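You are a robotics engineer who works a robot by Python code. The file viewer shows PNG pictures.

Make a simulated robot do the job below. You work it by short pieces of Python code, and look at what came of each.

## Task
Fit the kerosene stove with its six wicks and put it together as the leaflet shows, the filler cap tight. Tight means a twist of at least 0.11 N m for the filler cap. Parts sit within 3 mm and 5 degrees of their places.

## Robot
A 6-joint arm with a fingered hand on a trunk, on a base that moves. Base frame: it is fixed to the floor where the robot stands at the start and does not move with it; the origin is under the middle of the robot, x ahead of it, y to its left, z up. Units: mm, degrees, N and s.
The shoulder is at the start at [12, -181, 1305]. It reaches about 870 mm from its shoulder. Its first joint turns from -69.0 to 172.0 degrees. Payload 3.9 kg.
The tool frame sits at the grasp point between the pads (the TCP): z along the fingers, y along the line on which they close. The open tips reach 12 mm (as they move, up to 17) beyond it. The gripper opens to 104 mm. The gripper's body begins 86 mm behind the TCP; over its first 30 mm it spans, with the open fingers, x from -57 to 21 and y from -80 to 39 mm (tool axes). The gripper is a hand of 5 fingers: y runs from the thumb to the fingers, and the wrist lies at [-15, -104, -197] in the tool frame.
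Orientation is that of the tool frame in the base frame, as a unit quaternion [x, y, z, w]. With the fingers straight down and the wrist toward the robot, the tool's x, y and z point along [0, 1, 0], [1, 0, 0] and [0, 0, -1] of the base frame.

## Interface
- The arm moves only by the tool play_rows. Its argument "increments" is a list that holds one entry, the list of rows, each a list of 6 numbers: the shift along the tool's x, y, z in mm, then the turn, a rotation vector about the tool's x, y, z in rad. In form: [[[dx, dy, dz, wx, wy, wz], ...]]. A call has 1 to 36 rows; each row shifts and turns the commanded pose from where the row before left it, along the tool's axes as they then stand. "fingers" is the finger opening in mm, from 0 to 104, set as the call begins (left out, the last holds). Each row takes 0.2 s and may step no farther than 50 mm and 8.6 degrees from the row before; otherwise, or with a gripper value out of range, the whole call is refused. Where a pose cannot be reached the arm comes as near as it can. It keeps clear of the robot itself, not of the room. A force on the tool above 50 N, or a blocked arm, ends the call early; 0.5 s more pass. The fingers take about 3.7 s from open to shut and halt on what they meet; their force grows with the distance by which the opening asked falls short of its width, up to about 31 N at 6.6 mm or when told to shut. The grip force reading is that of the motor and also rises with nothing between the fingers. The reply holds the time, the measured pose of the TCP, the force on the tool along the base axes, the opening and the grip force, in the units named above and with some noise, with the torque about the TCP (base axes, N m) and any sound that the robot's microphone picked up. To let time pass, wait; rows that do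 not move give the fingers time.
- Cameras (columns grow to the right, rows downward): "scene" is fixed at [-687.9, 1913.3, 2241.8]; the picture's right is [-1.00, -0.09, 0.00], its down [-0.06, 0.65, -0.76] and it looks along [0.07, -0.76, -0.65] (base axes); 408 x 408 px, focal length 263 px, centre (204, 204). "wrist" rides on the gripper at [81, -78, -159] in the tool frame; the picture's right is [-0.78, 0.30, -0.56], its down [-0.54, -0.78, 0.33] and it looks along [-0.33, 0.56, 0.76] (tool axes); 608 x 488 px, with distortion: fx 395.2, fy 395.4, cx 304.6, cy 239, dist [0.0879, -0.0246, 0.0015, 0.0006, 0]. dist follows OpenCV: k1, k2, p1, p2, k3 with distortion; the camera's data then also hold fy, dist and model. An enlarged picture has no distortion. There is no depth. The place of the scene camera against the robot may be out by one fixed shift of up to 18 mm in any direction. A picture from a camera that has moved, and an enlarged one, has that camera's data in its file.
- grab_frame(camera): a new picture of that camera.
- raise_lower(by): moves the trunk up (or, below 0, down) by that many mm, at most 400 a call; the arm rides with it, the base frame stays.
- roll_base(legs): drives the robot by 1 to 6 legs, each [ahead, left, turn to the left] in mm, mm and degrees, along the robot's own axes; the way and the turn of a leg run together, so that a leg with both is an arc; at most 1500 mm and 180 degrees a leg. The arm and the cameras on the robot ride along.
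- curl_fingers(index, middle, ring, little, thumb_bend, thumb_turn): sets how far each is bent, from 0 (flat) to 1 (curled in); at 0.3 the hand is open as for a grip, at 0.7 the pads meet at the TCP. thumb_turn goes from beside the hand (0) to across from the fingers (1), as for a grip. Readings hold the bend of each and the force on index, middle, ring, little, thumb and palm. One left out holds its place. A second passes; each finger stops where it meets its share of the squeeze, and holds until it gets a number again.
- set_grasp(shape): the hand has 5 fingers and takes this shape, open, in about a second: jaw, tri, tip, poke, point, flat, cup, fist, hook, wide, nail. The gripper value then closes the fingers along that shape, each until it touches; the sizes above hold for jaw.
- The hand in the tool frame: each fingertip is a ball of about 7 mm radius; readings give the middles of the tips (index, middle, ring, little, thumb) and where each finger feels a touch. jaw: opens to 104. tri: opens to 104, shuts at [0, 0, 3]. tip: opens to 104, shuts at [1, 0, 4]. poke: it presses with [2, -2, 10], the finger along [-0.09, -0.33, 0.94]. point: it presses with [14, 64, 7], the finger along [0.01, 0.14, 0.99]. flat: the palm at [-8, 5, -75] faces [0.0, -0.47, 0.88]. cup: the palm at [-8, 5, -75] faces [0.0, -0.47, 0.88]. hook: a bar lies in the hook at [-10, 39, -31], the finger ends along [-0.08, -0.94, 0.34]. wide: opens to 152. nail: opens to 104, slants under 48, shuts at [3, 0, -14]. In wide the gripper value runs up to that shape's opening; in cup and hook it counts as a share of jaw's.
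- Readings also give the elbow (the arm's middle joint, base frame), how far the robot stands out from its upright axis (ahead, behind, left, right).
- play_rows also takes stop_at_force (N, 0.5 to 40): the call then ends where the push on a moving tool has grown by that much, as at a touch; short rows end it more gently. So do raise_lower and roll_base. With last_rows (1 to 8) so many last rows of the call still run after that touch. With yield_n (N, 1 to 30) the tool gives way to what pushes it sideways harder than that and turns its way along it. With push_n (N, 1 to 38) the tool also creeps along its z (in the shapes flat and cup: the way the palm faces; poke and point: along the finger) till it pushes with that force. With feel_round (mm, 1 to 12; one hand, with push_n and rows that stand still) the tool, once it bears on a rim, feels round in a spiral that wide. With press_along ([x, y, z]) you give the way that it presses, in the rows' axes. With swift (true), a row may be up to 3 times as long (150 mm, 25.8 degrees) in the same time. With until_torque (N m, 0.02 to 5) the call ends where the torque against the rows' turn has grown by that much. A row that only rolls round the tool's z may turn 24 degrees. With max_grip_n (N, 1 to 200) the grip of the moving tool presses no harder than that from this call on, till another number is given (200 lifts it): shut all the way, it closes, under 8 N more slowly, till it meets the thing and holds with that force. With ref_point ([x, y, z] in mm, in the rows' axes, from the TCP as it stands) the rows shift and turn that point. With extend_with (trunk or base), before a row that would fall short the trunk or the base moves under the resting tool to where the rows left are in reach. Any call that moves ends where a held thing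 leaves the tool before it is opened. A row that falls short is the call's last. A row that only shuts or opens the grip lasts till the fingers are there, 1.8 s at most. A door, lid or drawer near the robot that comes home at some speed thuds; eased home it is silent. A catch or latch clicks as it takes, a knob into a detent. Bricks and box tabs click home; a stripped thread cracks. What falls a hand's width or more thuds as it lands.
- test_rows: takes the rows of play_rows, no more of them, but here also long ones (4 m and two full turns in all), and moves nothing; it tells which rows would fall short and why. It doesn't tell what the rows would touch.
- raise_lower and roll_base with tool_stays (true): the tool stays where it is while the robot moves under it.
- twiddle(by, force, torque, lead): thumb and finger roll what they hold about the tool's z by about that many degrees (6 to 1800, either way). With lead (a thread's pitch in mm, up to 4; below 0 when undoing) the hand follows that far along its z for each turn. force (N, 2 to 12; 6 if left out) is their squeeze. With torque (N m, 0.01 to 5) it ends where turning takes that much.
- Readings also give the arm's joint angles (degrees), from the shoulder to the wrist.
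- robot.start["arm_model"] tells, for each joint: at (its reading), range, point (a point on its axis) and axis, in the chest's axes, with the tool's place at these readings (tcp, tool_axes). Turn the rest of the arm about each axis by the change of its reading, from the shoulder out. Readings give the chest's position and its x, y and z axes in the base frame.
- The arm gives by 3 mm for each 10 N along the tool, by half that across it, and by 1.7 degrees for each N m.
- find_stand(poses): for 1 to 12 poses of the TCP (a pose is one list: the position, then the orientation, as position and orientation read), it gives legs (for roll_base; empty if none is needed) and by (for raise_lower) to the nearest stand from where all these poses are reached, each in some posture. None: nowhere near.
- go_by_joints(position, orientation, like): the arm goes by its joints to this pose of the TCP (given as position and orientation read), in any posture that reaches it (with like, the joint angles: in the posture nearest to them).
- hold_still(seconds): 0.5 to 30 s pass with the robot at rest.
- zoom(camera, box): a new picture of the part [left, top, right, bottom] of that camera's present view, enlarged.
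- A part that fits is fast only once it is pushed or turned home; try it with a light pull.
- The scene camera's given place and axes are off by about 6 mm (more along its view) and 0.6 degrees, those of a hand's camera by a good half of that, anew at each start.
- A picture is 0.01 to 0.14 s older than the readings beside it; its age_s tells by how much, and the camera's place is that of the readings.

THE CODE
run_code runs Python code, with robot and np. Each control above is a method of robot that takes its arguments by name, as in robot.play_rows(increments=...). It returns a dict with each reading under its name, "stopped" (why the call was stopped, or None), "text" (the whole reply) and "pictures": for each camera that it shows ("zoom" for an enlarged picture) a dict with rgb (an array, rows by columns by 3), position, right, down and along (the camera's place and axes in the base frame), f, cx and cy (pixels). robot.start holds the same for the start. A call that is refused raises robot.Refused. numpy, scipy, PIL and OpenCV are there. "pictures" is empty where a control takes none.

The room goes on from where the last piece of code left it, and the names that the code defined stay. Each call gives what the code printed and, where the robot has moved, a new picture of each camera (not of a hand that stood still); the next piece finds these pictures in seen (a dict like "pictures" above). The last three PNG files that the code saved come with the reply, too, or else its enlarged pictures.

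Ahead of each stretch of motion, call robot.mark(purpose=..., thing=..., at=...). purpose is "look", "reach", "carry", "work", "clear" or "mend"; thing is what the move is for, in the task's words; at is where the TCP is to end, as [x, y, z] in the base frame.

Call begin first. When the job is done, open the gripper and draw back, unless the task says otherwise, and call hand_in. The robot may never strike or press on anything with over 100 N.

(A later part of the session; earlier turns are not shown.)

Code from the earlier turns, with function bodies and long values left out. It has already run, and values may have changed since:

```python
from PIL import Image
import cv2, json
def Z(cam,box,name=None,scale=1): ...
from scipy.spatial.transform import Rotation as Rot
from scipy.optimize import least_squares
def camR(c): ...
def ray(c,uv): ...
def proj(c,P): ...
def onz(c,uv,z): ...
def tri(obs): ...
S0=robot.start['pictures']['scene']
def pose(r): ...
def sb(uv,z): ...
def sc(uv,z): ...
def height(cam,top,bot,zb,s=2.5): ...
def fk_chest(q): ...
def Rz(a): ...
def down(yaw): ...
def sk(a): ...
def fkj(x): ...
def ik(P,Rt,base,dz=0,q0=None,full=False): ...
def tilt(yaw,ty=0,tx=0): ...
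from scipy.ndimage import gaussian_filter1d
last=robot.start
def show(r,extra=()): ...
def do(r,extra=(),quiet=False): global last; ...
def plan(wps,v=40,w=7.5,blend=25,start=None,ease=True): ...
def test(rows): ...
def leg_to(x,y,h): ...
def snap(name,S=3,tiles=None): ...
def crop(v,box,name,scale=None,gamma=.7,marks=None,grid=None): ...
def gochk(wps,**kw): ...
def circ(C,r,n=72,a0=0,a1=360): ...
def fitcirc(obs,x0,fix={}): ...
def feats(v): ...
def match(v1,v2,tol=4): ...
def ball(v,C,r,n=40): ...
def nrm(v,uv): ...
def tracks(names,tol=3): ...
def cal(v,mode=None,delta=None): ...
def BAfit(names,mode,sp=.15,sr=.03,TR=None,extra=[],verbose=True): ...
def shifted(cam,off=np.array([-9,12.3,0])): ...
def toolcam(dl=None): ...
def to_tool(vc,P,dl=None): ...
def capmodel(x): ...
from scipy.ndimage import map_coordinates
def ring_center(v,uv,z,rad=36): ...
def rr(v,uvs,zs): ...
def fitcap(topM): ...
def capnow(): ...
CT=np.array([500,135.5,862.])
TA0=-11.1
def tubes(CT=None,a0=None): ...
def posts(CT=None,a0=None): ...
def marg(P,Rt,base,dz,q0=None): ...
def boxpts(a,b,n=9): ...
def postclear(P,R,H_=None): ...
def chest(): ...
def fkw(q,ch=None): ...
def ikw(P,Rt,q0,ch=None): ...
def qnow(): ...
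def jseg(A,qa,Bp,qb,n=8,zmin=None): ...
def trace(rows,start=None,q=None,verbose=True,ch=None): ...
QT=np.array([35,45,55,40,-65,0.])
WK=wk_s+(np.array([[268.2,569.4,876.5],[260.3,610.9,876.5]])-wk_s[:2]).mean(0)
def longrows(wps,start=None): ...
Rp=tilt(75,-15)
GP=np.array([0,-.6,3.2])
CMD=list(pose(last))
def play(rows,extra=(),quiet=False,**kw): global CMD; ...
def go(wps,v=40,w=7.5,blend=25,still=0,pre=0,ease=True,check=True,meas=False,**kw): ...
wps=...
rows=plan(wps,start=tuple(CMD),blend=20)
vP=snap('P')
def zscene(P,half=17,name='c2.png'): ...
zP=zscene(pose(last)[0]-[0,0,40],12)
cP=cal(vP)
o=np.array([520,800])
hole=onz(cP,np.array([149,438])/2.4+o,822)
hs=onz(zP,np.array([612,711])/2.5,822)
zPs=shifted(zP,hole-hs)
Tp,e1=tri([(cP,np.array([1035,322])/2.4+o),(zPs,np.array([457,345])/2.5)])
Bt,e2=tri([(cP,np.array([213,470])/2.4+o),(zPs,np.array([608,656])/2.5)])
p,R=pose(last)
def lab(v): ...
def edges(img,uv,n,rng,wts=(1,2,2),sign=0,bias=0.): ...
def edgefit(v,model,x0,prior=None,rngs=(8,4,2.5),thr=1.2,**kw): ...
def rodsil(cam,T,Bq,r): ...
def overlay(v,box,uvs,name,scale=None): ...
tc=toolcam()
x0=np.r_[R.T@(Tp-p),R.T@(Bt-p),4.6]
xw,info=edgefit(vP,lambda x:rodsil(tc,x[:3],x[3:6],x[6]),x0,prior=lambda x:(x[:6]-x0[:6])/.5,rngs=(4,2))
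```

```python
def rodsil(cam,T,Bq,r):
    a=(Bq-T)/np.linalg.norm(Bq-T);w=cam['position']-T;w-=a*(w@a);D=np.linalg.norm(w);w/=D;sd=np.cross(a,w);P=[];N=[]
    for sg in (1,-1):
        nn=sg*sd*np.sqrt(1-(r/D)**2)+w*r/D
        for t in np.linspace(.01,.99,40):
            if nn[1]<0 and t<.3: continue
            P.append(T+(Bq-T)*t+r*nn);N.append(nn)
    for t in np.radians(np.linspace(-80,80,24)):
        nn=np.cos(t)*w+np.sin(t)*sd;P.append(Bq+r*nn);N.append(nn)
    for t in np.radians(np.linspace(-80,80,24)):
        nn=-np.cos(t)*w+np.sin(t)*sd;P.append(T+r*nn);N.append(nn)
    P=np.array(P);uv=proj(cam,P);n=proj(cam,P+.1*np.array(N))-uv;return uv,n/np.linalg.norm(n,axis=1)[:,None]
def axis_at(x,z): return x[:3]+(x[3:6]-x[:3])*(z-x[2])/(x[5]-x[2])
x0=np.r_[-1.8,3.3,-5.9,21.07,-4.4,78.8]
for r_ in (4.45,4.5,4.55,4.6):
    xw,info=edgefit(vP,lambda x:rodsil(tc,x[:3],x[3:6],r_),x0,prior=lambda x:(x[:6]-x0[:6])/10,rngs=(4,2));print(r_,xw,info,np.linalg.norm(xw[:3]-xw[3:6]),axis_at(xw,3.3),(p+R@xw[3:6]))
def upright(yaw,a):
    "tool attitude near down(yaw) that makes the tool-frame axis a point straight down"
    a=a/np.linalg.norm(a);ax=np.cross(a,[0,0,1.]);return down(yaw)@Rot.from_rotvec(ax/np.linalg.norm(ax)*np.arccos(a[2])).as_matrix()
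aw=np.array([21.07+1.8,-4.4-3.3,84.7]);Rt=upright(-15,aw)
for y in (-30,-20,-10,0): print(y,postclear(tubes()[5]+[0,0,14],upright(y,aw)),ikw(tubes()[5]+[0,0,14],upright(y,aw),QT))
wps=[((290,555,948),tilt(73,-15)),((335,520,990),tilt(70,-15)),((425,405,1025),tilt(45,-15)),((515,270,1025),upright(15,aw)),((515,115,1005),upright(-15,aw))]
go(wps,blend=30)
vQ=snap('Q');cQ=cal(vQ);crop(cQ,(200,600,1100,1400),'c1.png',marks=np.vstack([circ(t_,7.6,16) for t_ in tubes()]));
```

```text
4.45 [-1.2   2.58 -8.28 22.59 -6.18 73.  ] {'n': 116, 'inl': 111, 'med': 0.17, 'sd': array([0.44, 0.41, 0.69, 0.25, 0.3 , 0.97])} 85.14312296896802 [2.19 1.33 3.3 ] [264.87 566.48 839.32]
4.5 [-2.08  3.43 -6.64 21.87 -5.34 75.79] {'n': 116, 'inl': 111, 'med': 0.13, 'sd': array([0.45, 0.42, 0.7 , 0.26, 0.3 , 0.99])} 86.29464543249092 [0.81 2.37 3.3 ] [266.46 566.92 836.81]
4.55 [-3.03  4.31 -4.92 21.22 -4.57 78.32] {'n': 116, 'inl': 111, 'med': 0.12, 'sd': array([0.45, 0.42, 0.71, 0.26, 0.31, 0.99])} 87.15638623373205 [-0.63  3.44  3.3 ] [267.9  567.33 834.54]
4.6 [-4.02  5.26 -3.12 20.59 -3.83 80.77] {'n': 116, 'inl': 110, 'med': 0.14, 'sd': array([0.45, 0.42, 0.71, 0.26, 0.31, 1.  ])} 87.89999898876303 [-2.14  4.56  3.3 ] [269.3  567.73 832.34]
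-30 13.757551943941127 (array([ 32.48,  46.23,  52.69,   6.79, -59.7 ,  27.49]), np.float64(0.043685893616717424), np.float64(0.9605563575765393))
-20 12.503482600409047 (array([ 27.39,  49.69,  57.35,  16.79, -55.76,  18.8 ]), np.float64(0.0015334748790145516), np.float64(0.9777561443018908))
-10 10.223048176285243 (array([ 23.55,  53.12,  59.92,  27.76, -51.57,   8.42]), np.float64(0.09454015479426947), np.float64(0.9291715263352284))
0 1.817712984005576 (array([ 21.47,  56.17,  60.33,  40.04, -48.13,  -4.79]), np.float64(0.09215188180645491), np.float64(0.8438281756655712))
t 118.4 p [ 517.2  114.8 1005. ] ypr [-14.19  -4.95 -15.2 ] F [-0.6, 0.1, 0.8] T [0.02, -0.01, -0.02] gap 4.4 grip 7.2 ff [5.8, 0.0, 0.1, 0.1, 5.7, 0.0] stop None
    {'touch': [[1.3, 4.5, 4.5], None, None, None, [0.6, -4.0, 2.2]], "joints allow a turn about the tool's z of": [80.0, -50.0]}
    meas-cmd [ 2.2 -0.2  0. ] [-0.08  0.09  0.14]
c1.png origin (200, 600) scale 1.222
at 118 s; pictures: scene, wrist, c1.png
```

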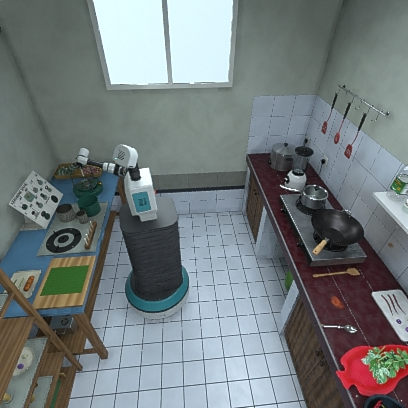

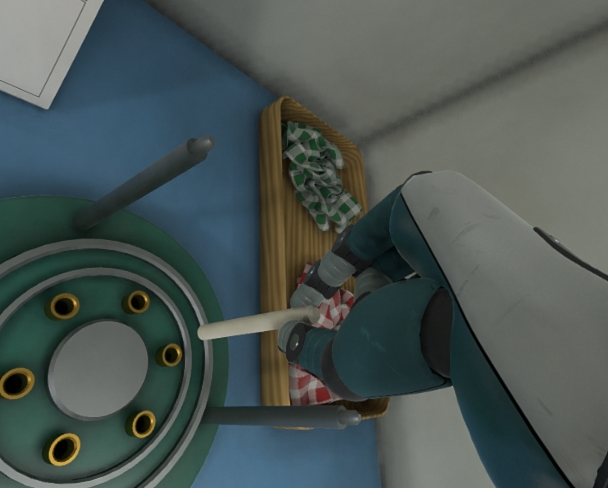

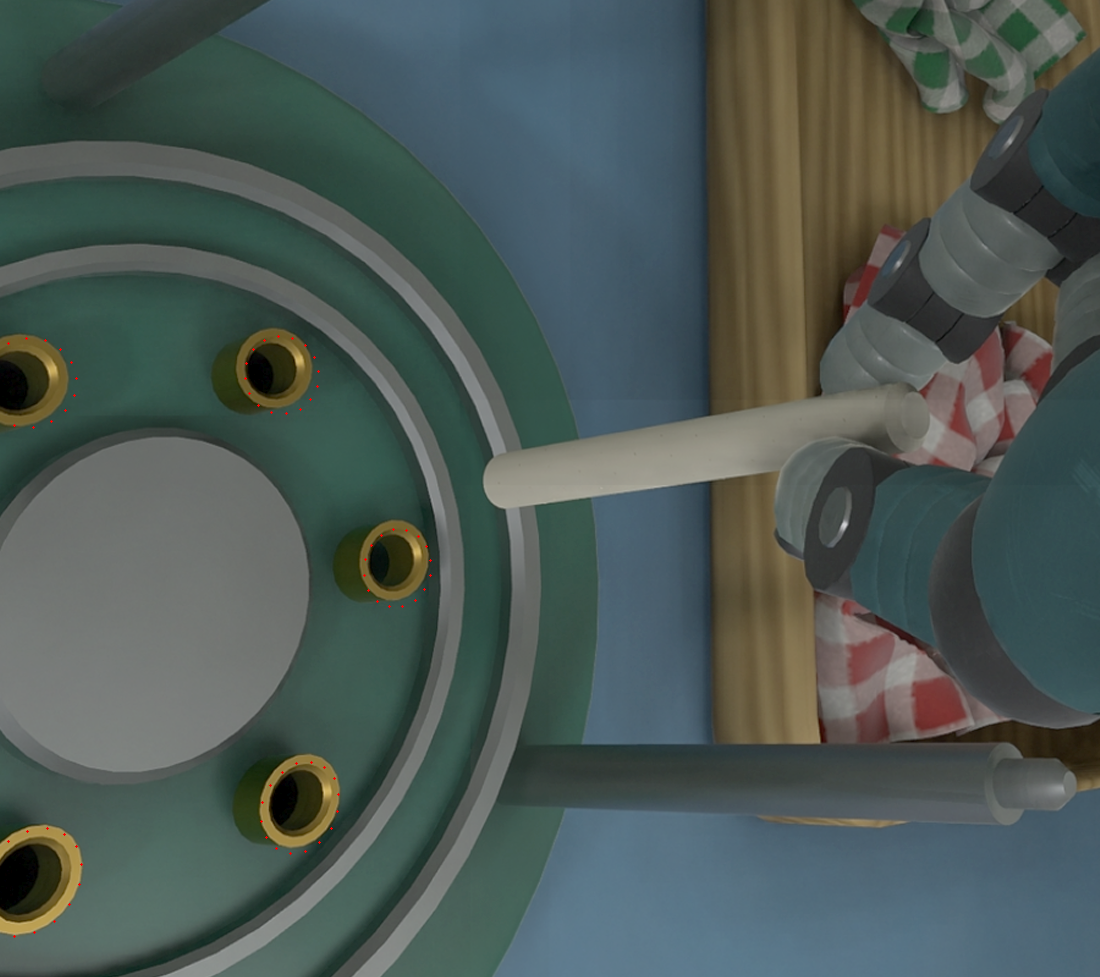

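```python
def circ_uvn(cam,C,r,n=32,a0=0,a1=360):
    P=circ(C,r,n,a0,a1);uv=proj(cam,P);tn=proj(cam,circ(C,r,n,a0+.5,a1+.5))-uv;tn/=np.linalg.norm(tn,axis=1)[:,None]
    nn=np.c_[tn[:,1],-tn[:,0]];nn*=np.sign((nn*(proj(cam,circ(C,r+.2,n,a0,a1))-uv)).sum(1))[:,None];return uv,nn
def fittank(cv_,which=range(6),free_r=False,rngs=(9,4,2.5),zs=.7):
    def model(x):
        a=np.radians(x[3]+60*np.arange(6));o=[circ_uvn(cv_,x[:3]+x[5]*np.array([np.cos(a[i]),np.sin(a[i]),0]),x[4]) for i in which]
        return np.vstack([q[0] for q in o]),np.vstack([q[1] for q in o])
    x0=np.r_[CT,TA0,RT,RR]
    x,info=edgefit(cv_,model,x0,prior=lambda x:(x-x0)/[5,5,zs,2 if free_r else .5,1 if free_r else .05,1 if free_r else .08],rngs=rngs,wts=(1,2,1),sign=-1,thr=4)
    return x,info,model(x)[0]
RT,RR=7.7,45.65
for mode in ('tcp','cam'):
    x,info,uv=fittank(cal(vQ,mode),free_r=True);print(mode,x,info)
x,info,uv=fittank(cQ);print(x,info)
WL=86.6
def fitwick(v,x0,rngs=(8,4,2)):
    tc=toolcam()
    def prior(x): return np.r_[(np.linalg.norm(x[:3]-x[3:6])-WL)/.3,(axis_at(x,3.3)[0]-.3)/1.,(x[6]-4.52)/.03]
    x,info=edgefit(v,lambda x:rodsil(tc,x[:3],x[3:6],x[6]),np.r_[x0[:6],4.52],prior=prior,rngs=rngs)
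    return x,info,rodsil(tc,x[:3],x[3:6],x[6])[0]
xw,info,uvw=fitwick(vQ,np.r_[-2,3.4,-6.3,21.6,-5,76.8]);print(xw,info)
overlay(vQ,(0,780,1020,1420),np.r_[uv,uvw],'c1.png',1.4)
p,R=pose(last);print('wick bottom',p+R@xw[3:6],'axis',R@(xw[3:6]-xw[:3])/WL*57.3)
zscene(p-[0,0,100],16);
```

```text
tcp [500.58 136.54 862.   -10.06   7.75  45.75] {'n': 192, 'inl': 192, 'med': 0.02, 'sd': array([0.1 , 0.3 , 0.69, 0.01, 0.02, 0.12])}
cam [500.66 137.55 861.98 -10.09   7.73  45.63] {'n': 192, 'inl': 192, 'med': 0.03, 'sd': array([0.1 , 0.3 , 0.69, 0.01, 0.02, 0.12])}
[500.51 136.75 862.47 -10.06   7.73  45.67] {'n': 192, 'inl': 192, 'med': 0.02, 'sd': array([0.06, 0.17, 0.38, 0.01, 0.01, 0.06])}
[-2.15  2.35 -6.09 21.01 -4.04 77.02  4.54] {'n': 116, 'inl': 113, 'med': 0.06, 'sd': array([0.51, 0.47, 0.88, 0.22, 0.26, 0.84, 0.02])}
c1.png (0, 780) 1.4
wick bottom [519.99 114.17 925.11] axis [  0.78   0.18 -57.24]
at 118 s; pictures: c1.png, c2.png
```

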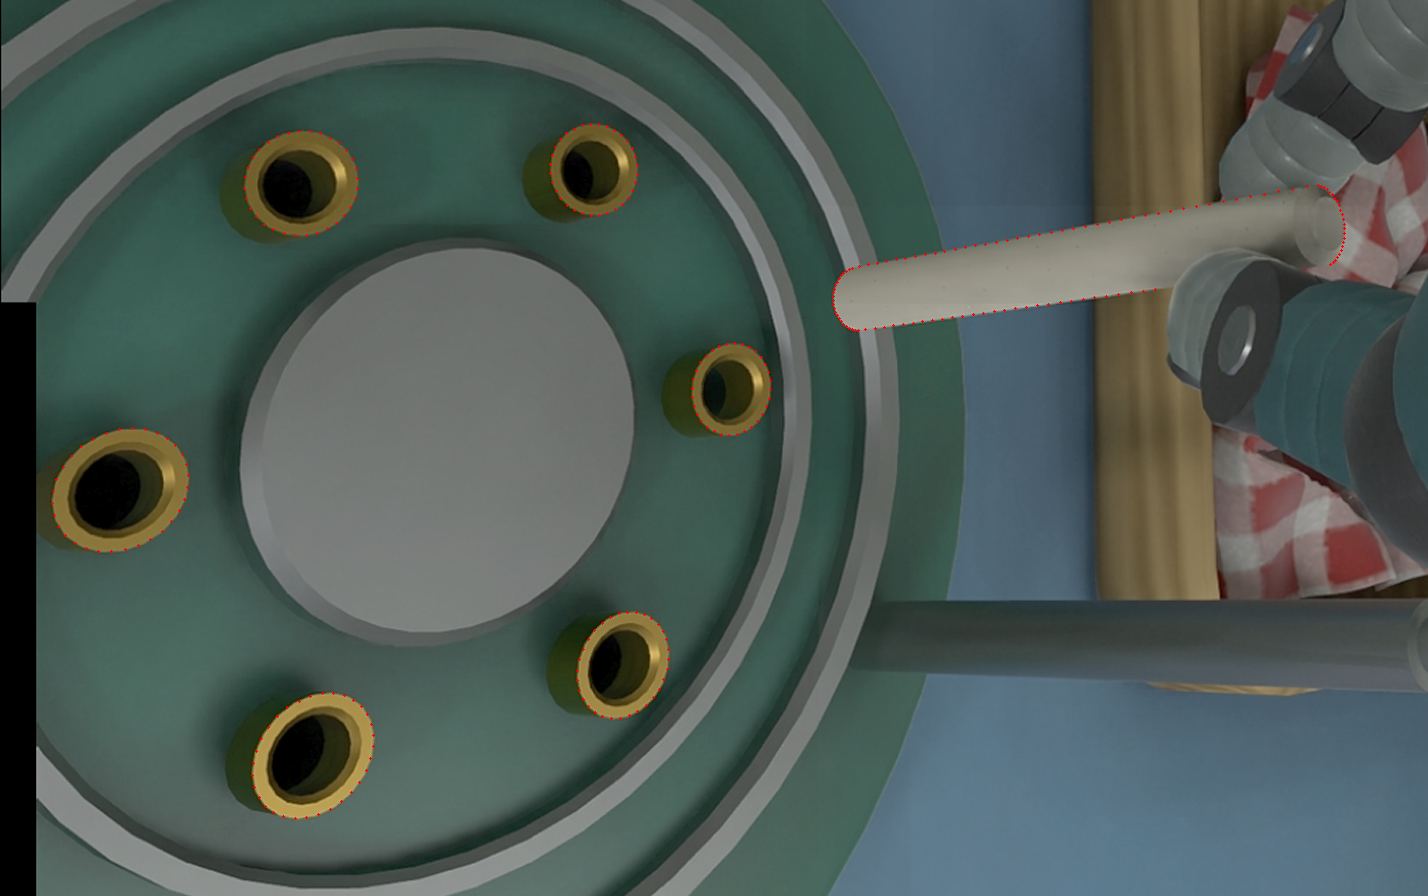

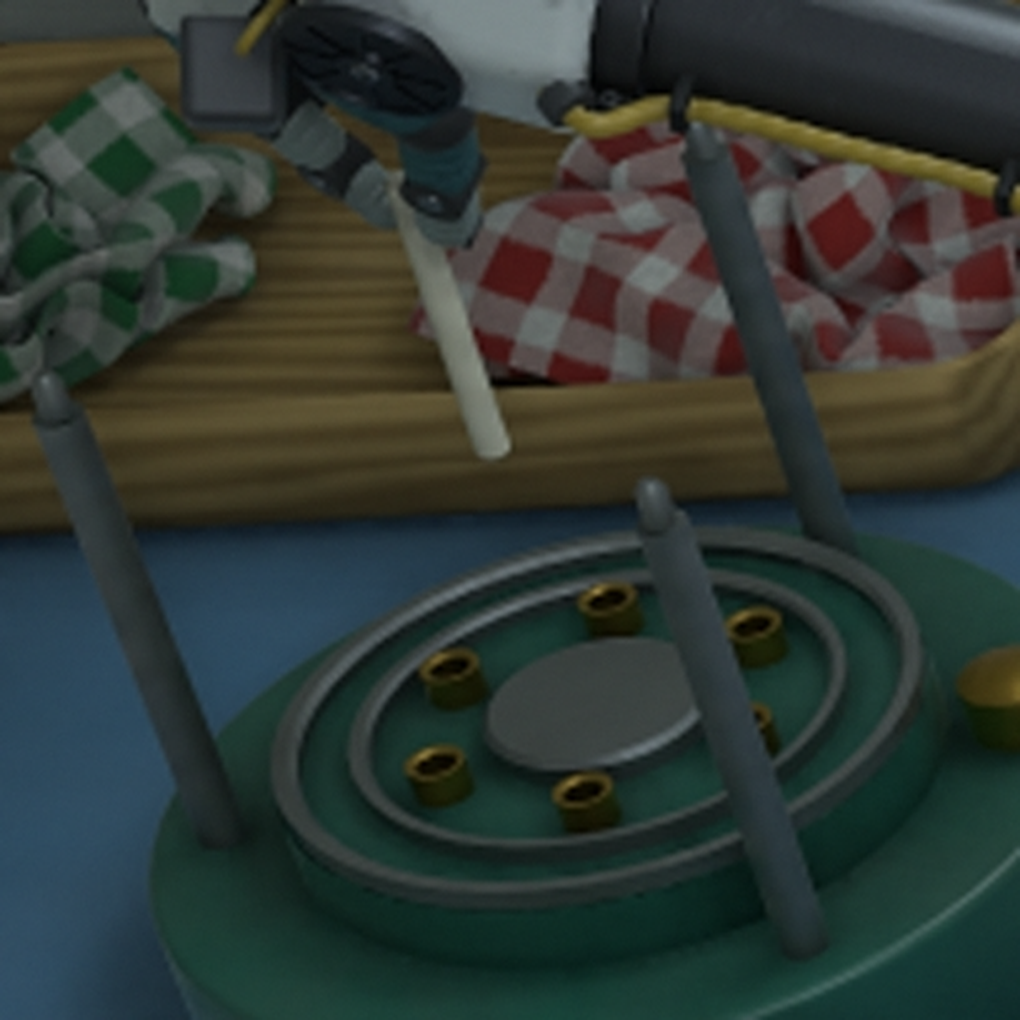

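```python
CT=np.array([500.6,137.0,862.3]);TA0=-10.07;RT=7.73
def hover(i,yaw,h=13,**kw):
    aw=xw[3:6]-xw[:3];Rt=upright(yaw,aw);P=tubes()[i]+[0,0,h]-Rt@xw[3:6];return P,Rt
def measure(i,which=range(6)):
    global xw,TUBE,vH_
    v=snap('tmp');vH_=v;cv_=cal(v);p,R=pose(last)
    x,info,uv=fittank(cv_,which);print('tank',x,info['inl'],info['n'],info['med'])
    xw,info,uvw=fitwick(v,xw);print('wick',xw,info['inl'],info['n'],info['med'])
    TUBE=tubes(x[:3],x[3])[i];Bw=p+R@xw[3:6]
    print('tube-bottom',TUBE-Bw,'lean',R@(xw[3:6]-xw[:3])/WL*57.3)
    u=proj(cv_,TUBE)[0];overlay(v,(min(u[0]-200,500),780,1020,1250),np.r_[uv,uvw],'c1.png');return TUBE-Bw
P,Rt=hover(5,-22)
go([(P+[0,0,18],Rt),(P,Rt)],v=20,blend=12)
dW=measure(5);zscene(TUBE+[0,0,30],12);
```

```text
t 119.7 p [515.3  94.5 957.2] ypr [-21.41  -4.13 -15.61] F [0.2, -0.8, -0.4] T [0.0, -0.02, -0.01] gap 4.4 grip 6.8 ff [5.8, 0.1, 0.0, 0.0, 5.7, 0.1] stop None
    {'touch': [[1.1, 5.9, 4.0], None, None, None, [1.0, -3.9, 3.0]], "joints allow a turn about the tool's z of": [70.0, -50.0]}
    meas-cmd [ 0.72 -0.67  1.98] [0.01 0.11 0.01]
tank [501.24 137.33 863.08 -10.19   7.73  45.7 ] 178 179 0.22
wick [-2.24  2.45 -5.92 20.98 -3.97 77.17  4.54] 113 116 0.08
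tube-bottom [ -0.07   1.06 -14.07] lean [ -0.11   0.05 -57.24]
c1.png (369, 780) 1.843
at 120 s; pictures: scene, wrist, c1.png, c2.png
```

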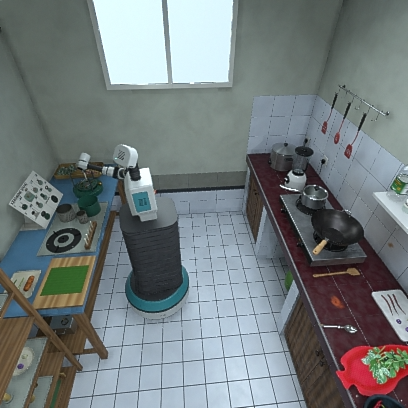

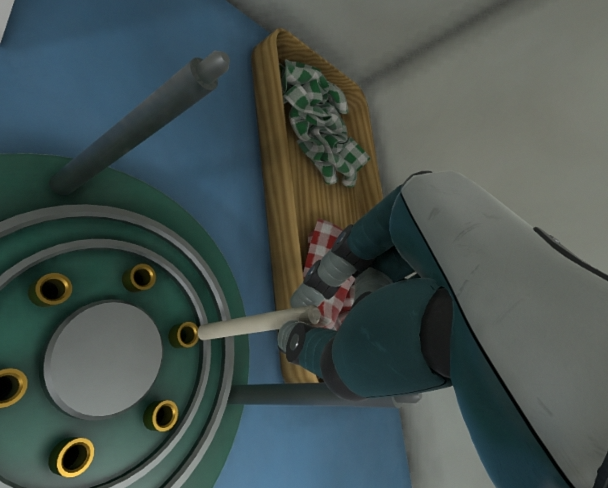

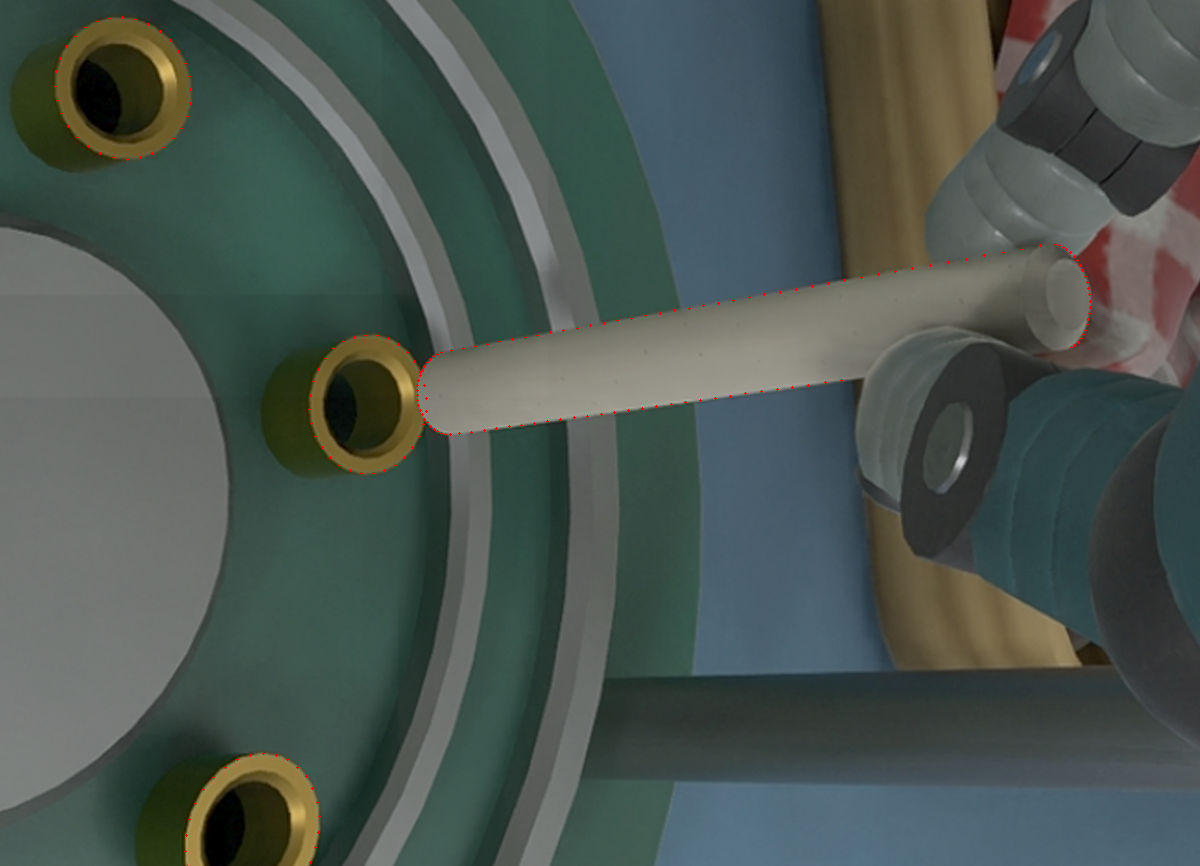

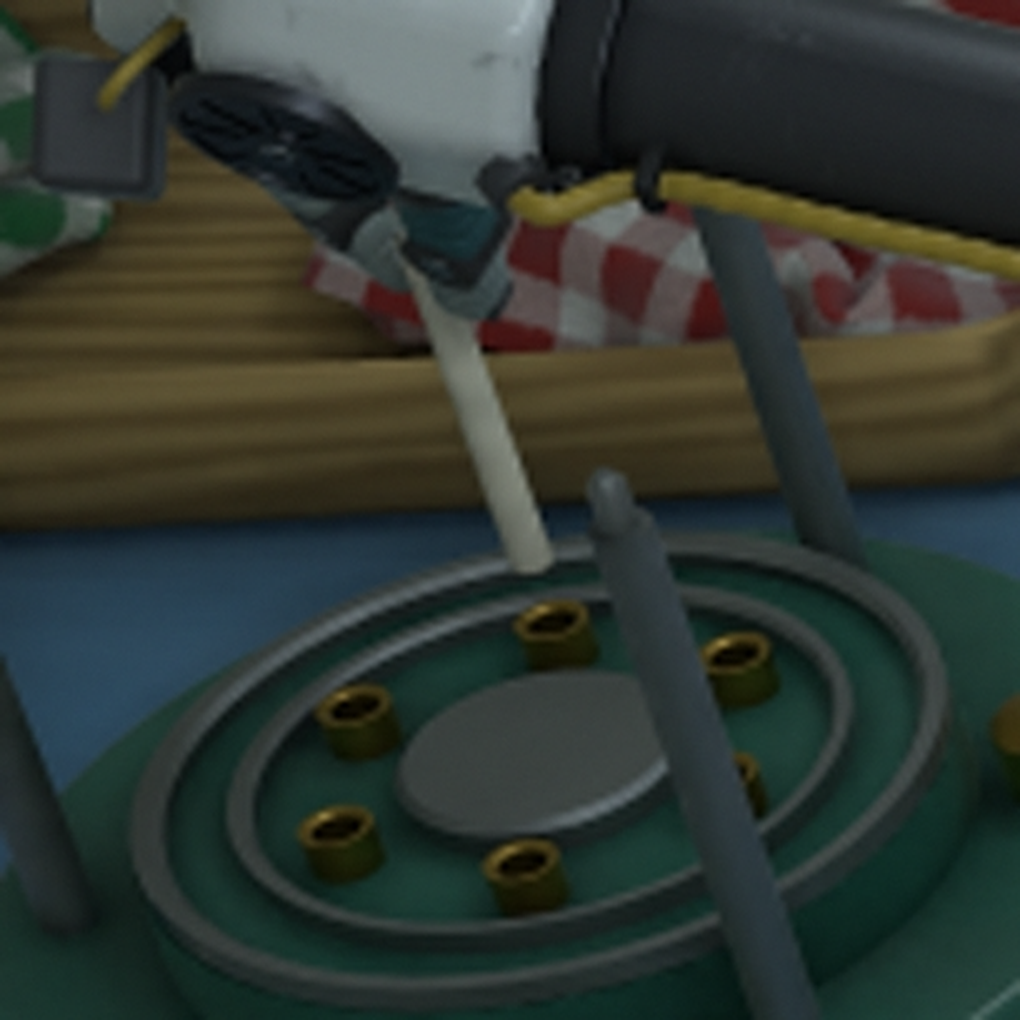

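```python
def insert(depth=66,F=3):
    p,R=pose(last);P=TUBE-R@xw[3:6]
    r=go([(P+[0,0,6],None),(P-[0,0,depth],None)],v=5,blend=3,stop_at_force=F)
    p,R=pose(last);print('depth if no slip',TUBE-(p+R@xw[3:6]))
    v=snap('tmp');crop(v,(450,700,1150,1300),'c1.png');zscene(TUBE+[0,0,50],18)
insert(64)
```

```text
t 123.6 p [513.6  95.4 879.7] ypr [-21.41  -4.13 -15.61] F [-1.1, -0.7, -0.2] T [0.0, -0.02, -0.02] gap 4.3 grip 7.4 ff [5.9, 0.0, 0.1, 0.0, 5.7, 0.0] stop None
    {'touch': [[1.0, 5.5, 4.3], None, None, None, [0.6, -3.2, 3.1]], "joints allow a turn about the tool's z of": [60.0, -40.0]}
    meas-cmd [-1.63 -0.16  0.57] [0.01 0.08 0.  ]
depth if no slip [ 1.63  0.16 63.43]
c1.png origin (450, 700) scale 1.571
at 124 s; pictures: scene, wrist, c1.png, c2.png
```

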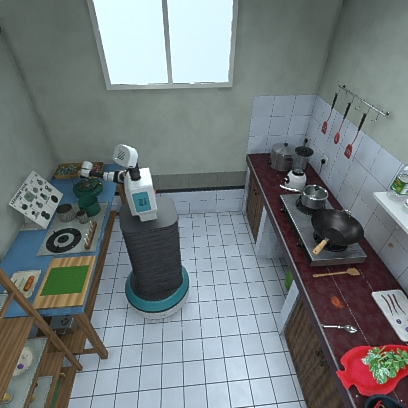

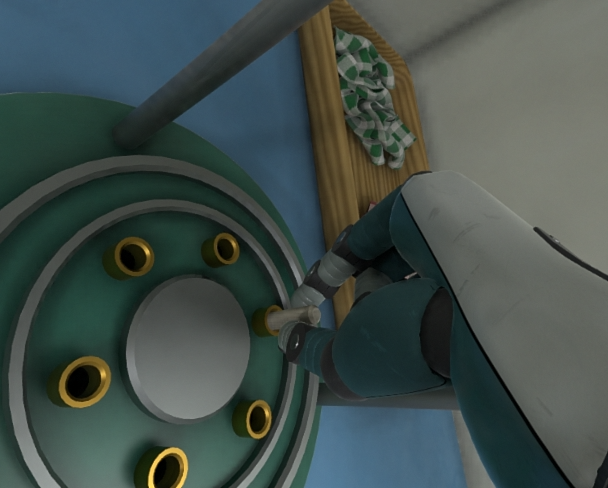

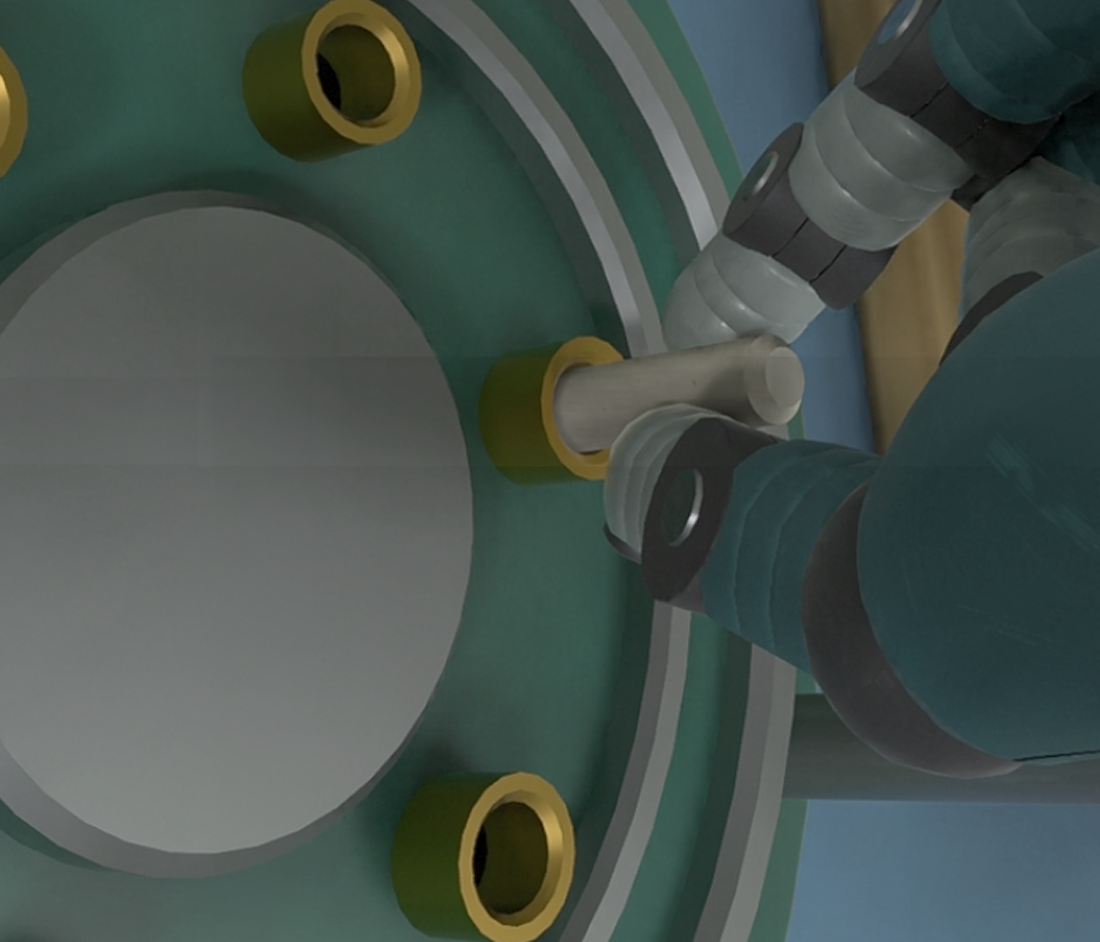

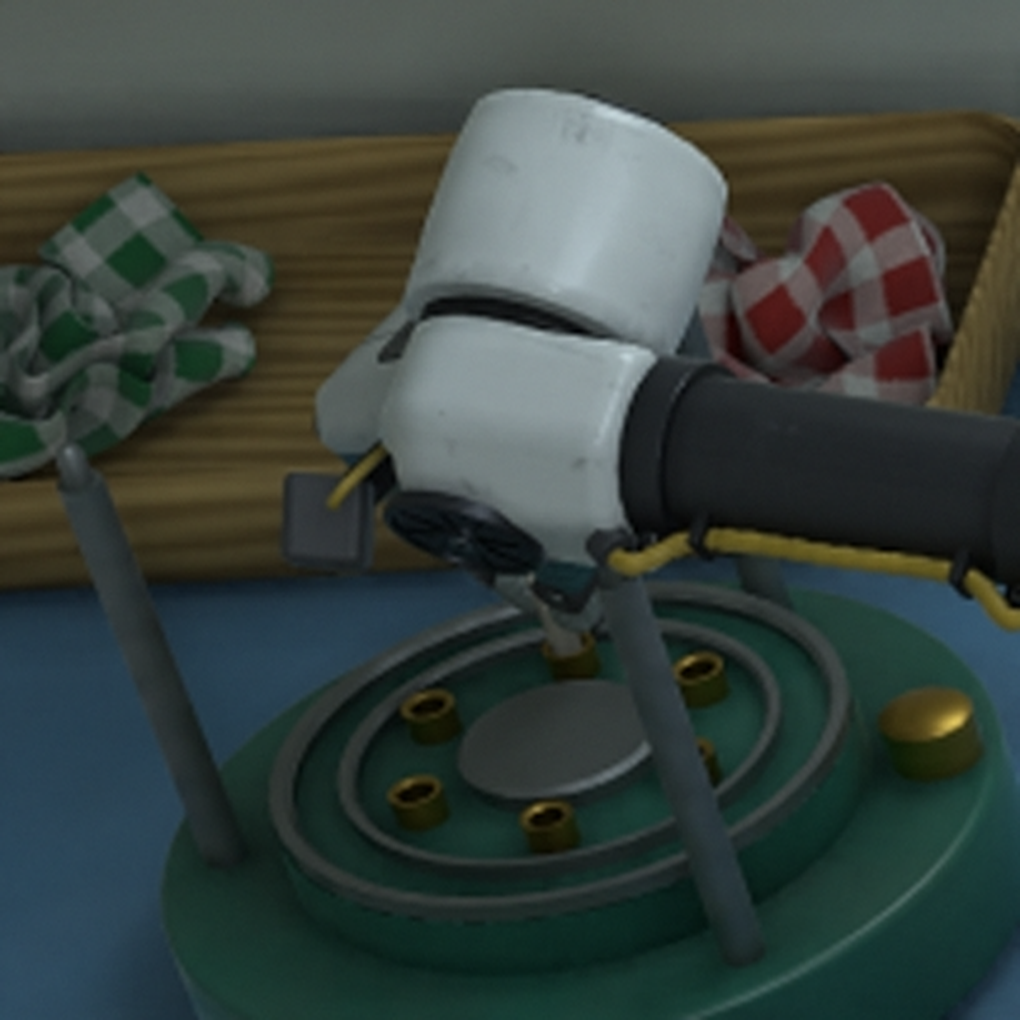

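```python
go([(CMD[0]-[0,0,5],None)],v=2,stop_at_force=2.5)
robot.mark(purpose='clear',thing='wick 1',at=[515,100,1010])
play([[0.]*6],fingers=23,extra=['fingertips'])
v=snap('tmp');cv_=cal(v);x,info,uv=fittank(cv_,[0,1,2,4]);print(x,info)
T_=tubes(x[:3],x[3])[5]
crop(cv_,(700,800,1050,1100),'c1.png',marks=np.array([T_+[0,0,h] for h in range(0,31,5)]));
```

```text
t 124.9 p [514.6  95.6 874.9] ypr [-21.51  -4.15 -15.61] F [-0.6, -0.1, 0.8] T [0.03, 0.0, -0.02] gap 4.2 grip 6.5 ff [5.9, 0.0, 0.0, 0.0, 5.8, 0.0] stop None
    {'touch': [[0.2, 4.6, 3.8], None, None, None, [1.1, -2.8, 3.1]], "joints allow a turn about the tool's z of": [60.0, -40.0]}
    meas-cmd [-0.14  0.09  0.6 ] [-0.01  0.04 -0.09]
t 126.5 p [514.8  96.  874.9] ypr [-21.41  -4.13 -15.61] F [0.4, 1.3, 0.3] T [0.02, 0.0, 0.0] gap 21.6 grip 0.1 ff [0.1, 0.1, 0.0, 0.1, 0.0, 0.0] stop None
    fingertips [[-0.1, 18.7, 4.7], [-8.5, -4.5, -47.7], [-24.9, -5.3, -56.5], [-36.5, -8.6, -61.6], [0.2, -19.9, 3.0]]
    {'mean force': [0.03, -0.18, 0.25], "joints allow a turn about the tool's z of": [60.0, -40.0]}
    meas-cmd [0.1  0.46 0.42] [0.01 0.04 0.03]
[499.97 138.16 861.52 -10.17   7.71  45.63] {'n': 128, 'inl': 128, 'med': 0.21, 'sd': array([0.03, 0.17, 0.23, 0.01, 0.01, 0.07])}
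c1.png origin (700, 800) scale 3.143
at 126 s; pictures: scene, wrist, c1.png
```

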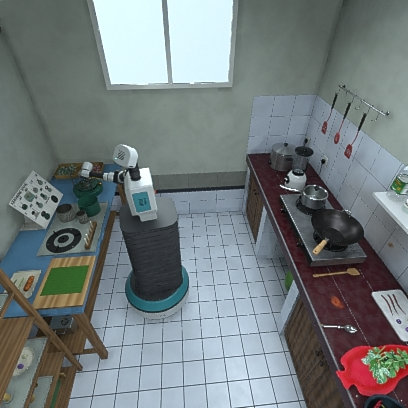

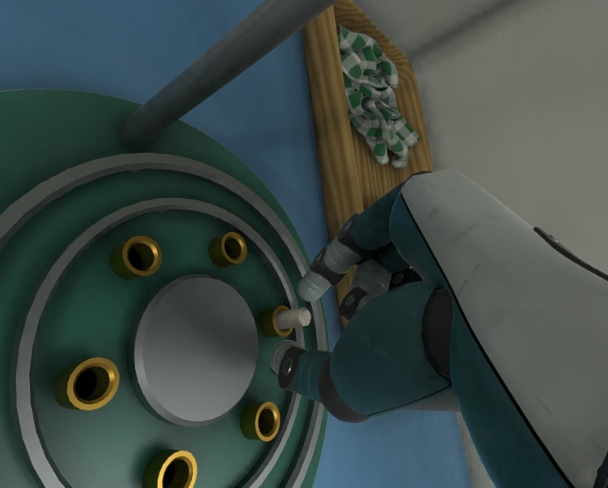

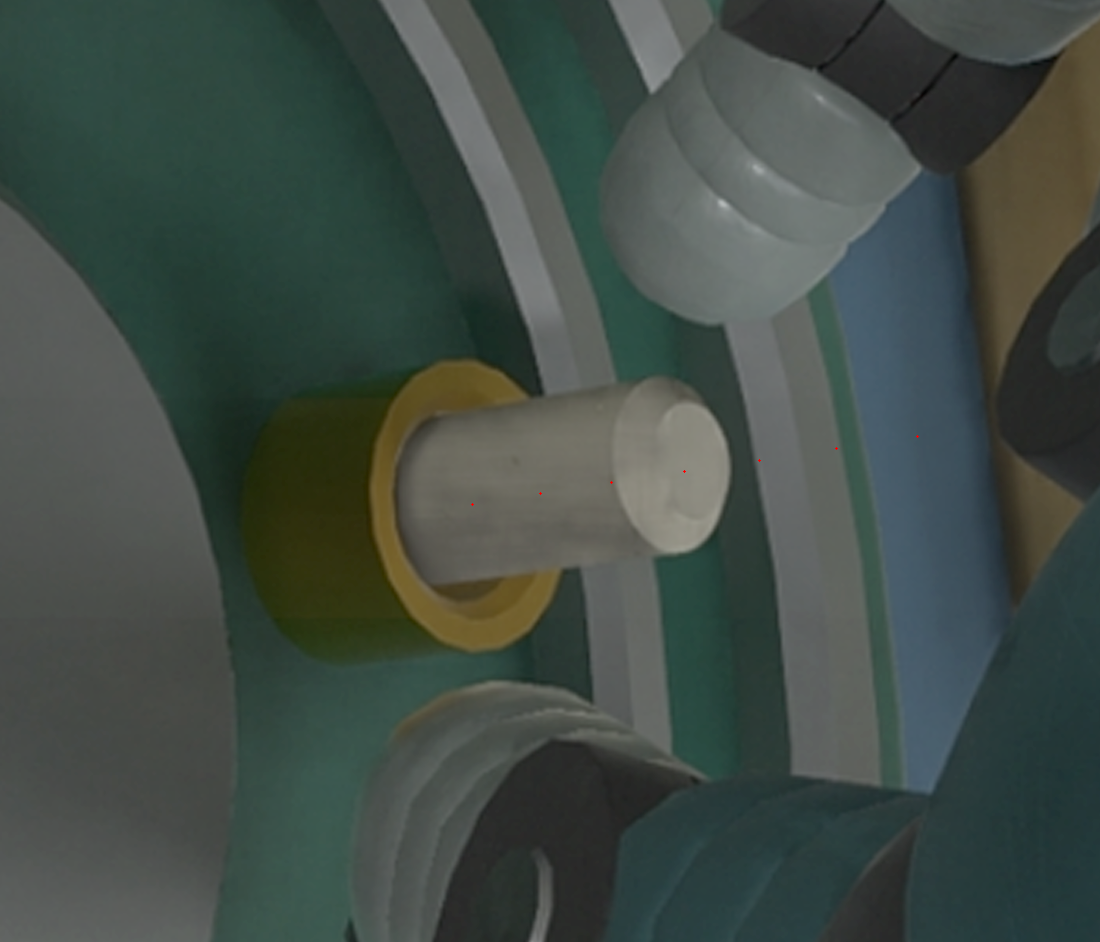

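```python
def rackwick(j):
    v=snap('tmp',tiles=[(1,1),(1,2),(0,1),(0,2)]);cv_=cal(v)
    def model(x):
        T=np.array([x[0],x[1],x[4]]);Bq=np.array([x[2],x[3],826.])
        a=(Bq-T)/np.linalg.norm(Bq-T);w=cv_['position']-T;w-=a*(w@a);D=np.linalg.norm(w);w/=D;sd=np.cross(a,w);P=[];N=[];r=4.53
        for sg in (1,-1):
            nn=sg*sd*np.sqrt(1-(r/D)**2)+w*r/D
            for t in np.linspace(.01,.85,25): P.append(T+(Bq-T)*t+r*nn);N.append(nn)
        for t in np.radians(np.linspace(-80,80,24)):
            nn=-np.cos(t)*w+np.sin(t)*sd;P.append(T+r*nn);N.append(nn)
        P=np.array(P);uv=proj(cv_,P);n=proj(cv_,P+.1*np.array(N))-uv;return uv,n/np.linalg.norm(n,axis=1)[:,None]
    x0=np.r_[WK[j][:2],WK[j][:2],875.]
    x,info=edgefit(cv_,model,x0,prior=lambda x:np.r_[(x-x0)/[3,3,3,3,.5],(x[:2]-x[2:4])/.7],rngs=(14,6,3),thr=1)
    print('rack wick',x,info['inl'],info['n'],info['med']);overlay(v,(550,760,1050,1150),model(x)[0],'c1.png',2)
    return np.array([x[0],x[1],x[4]+1.5])
def approach(j,yaw,ty,via):
    global Rp
    Rp=tilt(yaw,ty);Pg=WK[j]-[0,0,7.5]-Rp@GP
    robot.mark(purpose='reach',thing=f'wick {j+1}',at=[float(x) for x in Pg])
    return via+[(Pg+[0,0,58],Rp),(Pg+[0,0,22],Rp)]
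GP=np.array([.3,.5,3.3])
p,R=CMD
wps=approach(1,75,-15,[(p+[0,4,105],R),((515,270,1010),tilt(15,-15)),((425,420,975),tilt(48,-15)),((335,545,945),tilt(70,-15))])
trace(plan(wps,start=tuple(CMD),blend=30))
go(wps,blend=30)
W_=rackwick(1)
```

```text
[515.  97. 892.] [-21.  -4. -16.] [ 29.  50.  60.  15. -61.  20.] 0.0 0.98 15
[515.  98. 927.] [-21.  -4. -16.] [ 30.  52.  64.  17. -66.  20.] 0.0 0.95 16
[515. 101. 963.] [-21.  -4. -16.] [ 32.  54.  67.  18. -71.  19.] 0.0 0.9 30
[515. 121. 983.] [-17.  -4. -16.] [ 31.  55.  72.  22. -74.  17.] 0.0 0.88 50
[515. 154. 990.] [-10.  -3. -16.] [ 29.  56.  78.  26. -76.  14.] 0.0 0.88 41
[515. 187. 995.] [ -3.  -2. -16.] [ 28.  56.  83.  30. -77.  10.] 0.0 0.89 44
[ 515.  220. 1001.] [  4.  -1. -15.] [ 29.  54.  87.  32. -79.   5.] 0.0 0.91 57
[ 515.  253. 1007.] [ 11.  -0. -15.] [ 31.  53.  90.  35. -82.   0.] 0.0 0.94 70
[ 505.  286. 1006.] [ 18.   0. -15.] [ 29.  53.  95.  39. -83.  -2.] 0.0 0.93 81
[486. 318. 999.] [ 26.   0. -15.] [ 23.  55. 102.  44. -81.  -2.] 0.0 0.84 94
[467. 350. 992.] [ 33.   0. -15.] [ 19.  56. 108.  47. -79.  -3.] 0.0 0.77 115
[448. 382. 984.] [ 40.   0. -15.] [ 16.  56. 113.  50. -78.  -5.] 0.1 0.73 140
[428. 414. 977.] [ 47.   0. -15.] [ 14.  54. 118.  51. -79.  -8.] 0.1 0.73 167
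[407. 445. 970.] [ 52.   0. -15.] [ 13.  50. 122.  51. -81. -11.] 0.1 0.74 196
[385. 476. 962.] [ 58.   0. -15.] [ 13.  45. 126.  49. -85. -15.] 0.1 0.76 227
[363. 506. 955.] [ 63.   0. -15.] [ 13.  37. 129.  47. -90. -20.] 0.1 0.79 256
[341. 536. 948.] [ 68.   0. -15.] [ 13.  29. 132.  44. -96. -25.] 0.1 0.79 277
[315. 563. 942.] [ 71.   0. -15.] [  13.   18.  135.   37. -103.  -31.] 0.0 0.76 302
[286. 588. 936.] [ 73.   0. -15.] [  12.    5.  138.   27. -110.  -39.] 0.0 0.7 330
[263. 608. 927.] [ 75.   0. -15.] [  11.   -7.  139.   17. -113.  -49.] 0.1 0.71 351
[260. 611. 907.] [ 75.   0. -15.] [   8.   -8.  137.   16. -110.  -52.] 0.0 0.77 349
[260. 611. 895.] [ 75.   0. -15.] [   6.   -8.  136.   16. -107.  -53.] 0.0 0.81 345
NOT MOVED: would fall short: row 20, 21 (row 20: the arm would meet the robot's body; short by 9.0 mm and 1.0 degrees; another posture of the arm reaches the last pose; with extend_with the robot looks for a place from which the rows are in reach)
fingertips at the last pose, as now bent (base frame): [[267.0, 629.0, 889.0], [255.0, 608.0, 940.0], [268.0, 602.0, 953.0], [276.0, 598.0, 962.0], [256.0, 591.0, 890.0]]
Traceback (most recent call last):
  File "code62", line 25, in <module>
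    go(wps,blend=30)
    ~~^^^^^^^^^^^^^^
  File "code54", line 19, in go
    if not t.startswith('every row'): print('NOT MOVED:',t); raise RuntimeError('short')
                                                             ^^^^^^^^^^^^^^^^^^^^^^^^^^^
RuntimeError: short
at 126 s; pictures: scene, wrist
```

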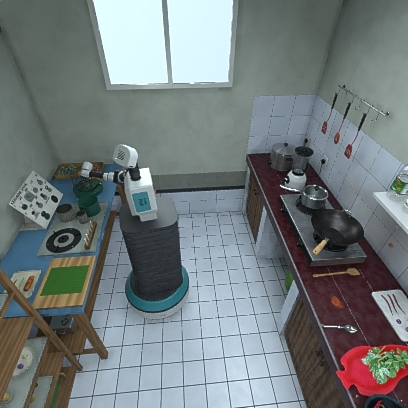

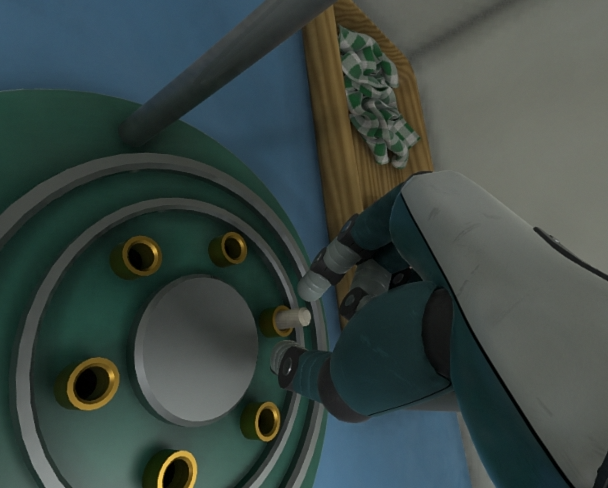

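```python
def wicktest(j,y,ty,via):
    Rp=tilt(y,ty);Pg=WK[j]-[0,0,7.5]-Rp@GP
    t=test(longrows(via+[((Pg[0]+70,Pg[1]-60,950),tilt(min(y,90),ty)),(Pg+[0,0,48],Rp),(Pg,Rp)]))
    return 'ok' if t.startswith('every') else ('body' if 'body' in t.split('\n')[0] else 'joint' if 'joint' in t.split('\n')[0] else 'x')
p,R=CMD
via=[(p+[0,4,105],R),((515,270,1010),tilt(15,-15)),((425,420,975),tilt(55,-15))]
for j in (1,2,3,4):
    for ty in (-15,0,10):
        print(j,ty,{y:wicktest(j,y,ty,via) for y in (60,75,85,95,105,120,130)})
```

```text
1 -15 {60: 'body', 75: 'body', 85: 'ok', 95: 'ok', 105: 'ok', 120: 'ok', 130: 'joint'}
1 0 {60: 'ok', 75: 'ok', 85: 'ok', 95: 'ok', 105: 'joint', 120: 'joint', 130: 'joint'}
1 10 {60: 'ok', 75: 'ok', 85: 'ok', 95: 'joint', 105: 'joint', 120: 'joint', 130: 'joint'}
2 -15 {60: 'body', 75: 'body', 85: 'joint', 95: 'joint', 105: 'joint', 120: 'joint', 130: 'joint'}
2 0 {60: 'body', 75: 'joint', 85: 'joint', 95: 'joint', 105: 'joint', 120: 'joint', 130: 'joint'}
2 10 {60: 'body', 75: 'joint', 85: 'joint', 95: 'joint', 105: 'joint', 120: 'joint', 130: 'joint'}
3 -15 {60: 'body', 75: 'body', 85: 'joint', 95: 'joint', 105: 'joint', 120: 'joint', 130: 'joint'}
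3 0 {60: 'body', 75: 'joint', 85: 'joint', 95: 'joint', 105: 'joint', 120: 'joint', 130: 'joint'}
3 10 {60: 'joint', 75: 'joint', 85: 'joint', 95: 'joint', 105: 'joint', 120: 'joint', 130: 'joint'}
4 -15 {60: 'body', 75: 'body', 85: 'joint', 95: 'joint', 105: 'joint', 120: 'joint', 130: 'joint'}
4 0 {60: 'body', 75: 'joint', 85: 'joint', 95: 'joint', 105: 'joint', 120: 'joint', 130: 'joint'}
4 10 {60: 'joint', 75: 'joint', 85: 'joint', 95: 'joint', 105: 'joint', 120: 'joint', 130: 'joint'}
at 126 s; pictures: scene, wrist
```

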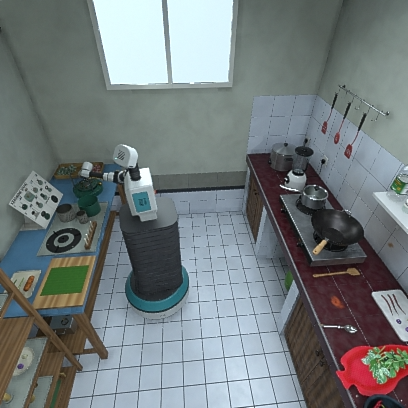

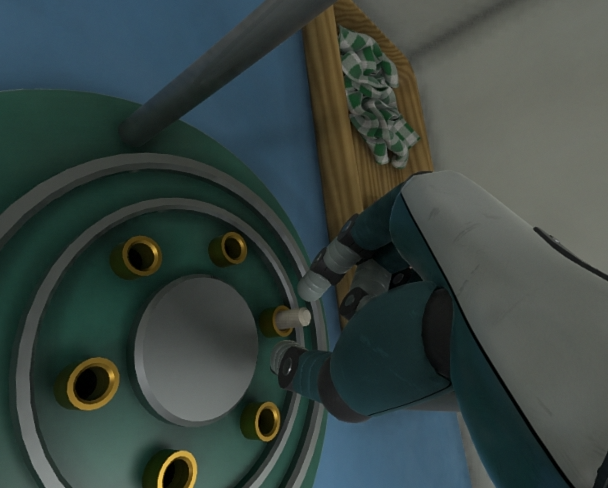

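```python
p,R=CMD
wps=approach(1,72,-4,[(p+[0,4,105],R),((515,270,1010),tilt(15,-13)),((425,420,975),tilt(46,-9)),((335,545,945),tilt(66,-5))])
go(wps,blend=30)
W_=rackwick(1)
```

```text
t 131.9 p [261.7 612.3 892.4] ypr [71.81  0.14 -4.2 ] F [0.9, 0.1, 0.4] T [0.0, 0.03, -0.02] gap 21.6 grip 0.0 ff [0.1, 0.0, 0.0, 0.1, 0.0, 0.1] stop None
    {"joints allow a turn about the tool's z of": [10.0, -20.0]}
    meas-cmd [ 1.31  1.66 -1.91] [-0.2  -0.15 -0.19]
rack wick [261.   610.56 260.08 610.29 875.81] 72 74 0.18
c1.png (550, 760) 2
at 132 s; pictures: scene, wrist, c1.png
```

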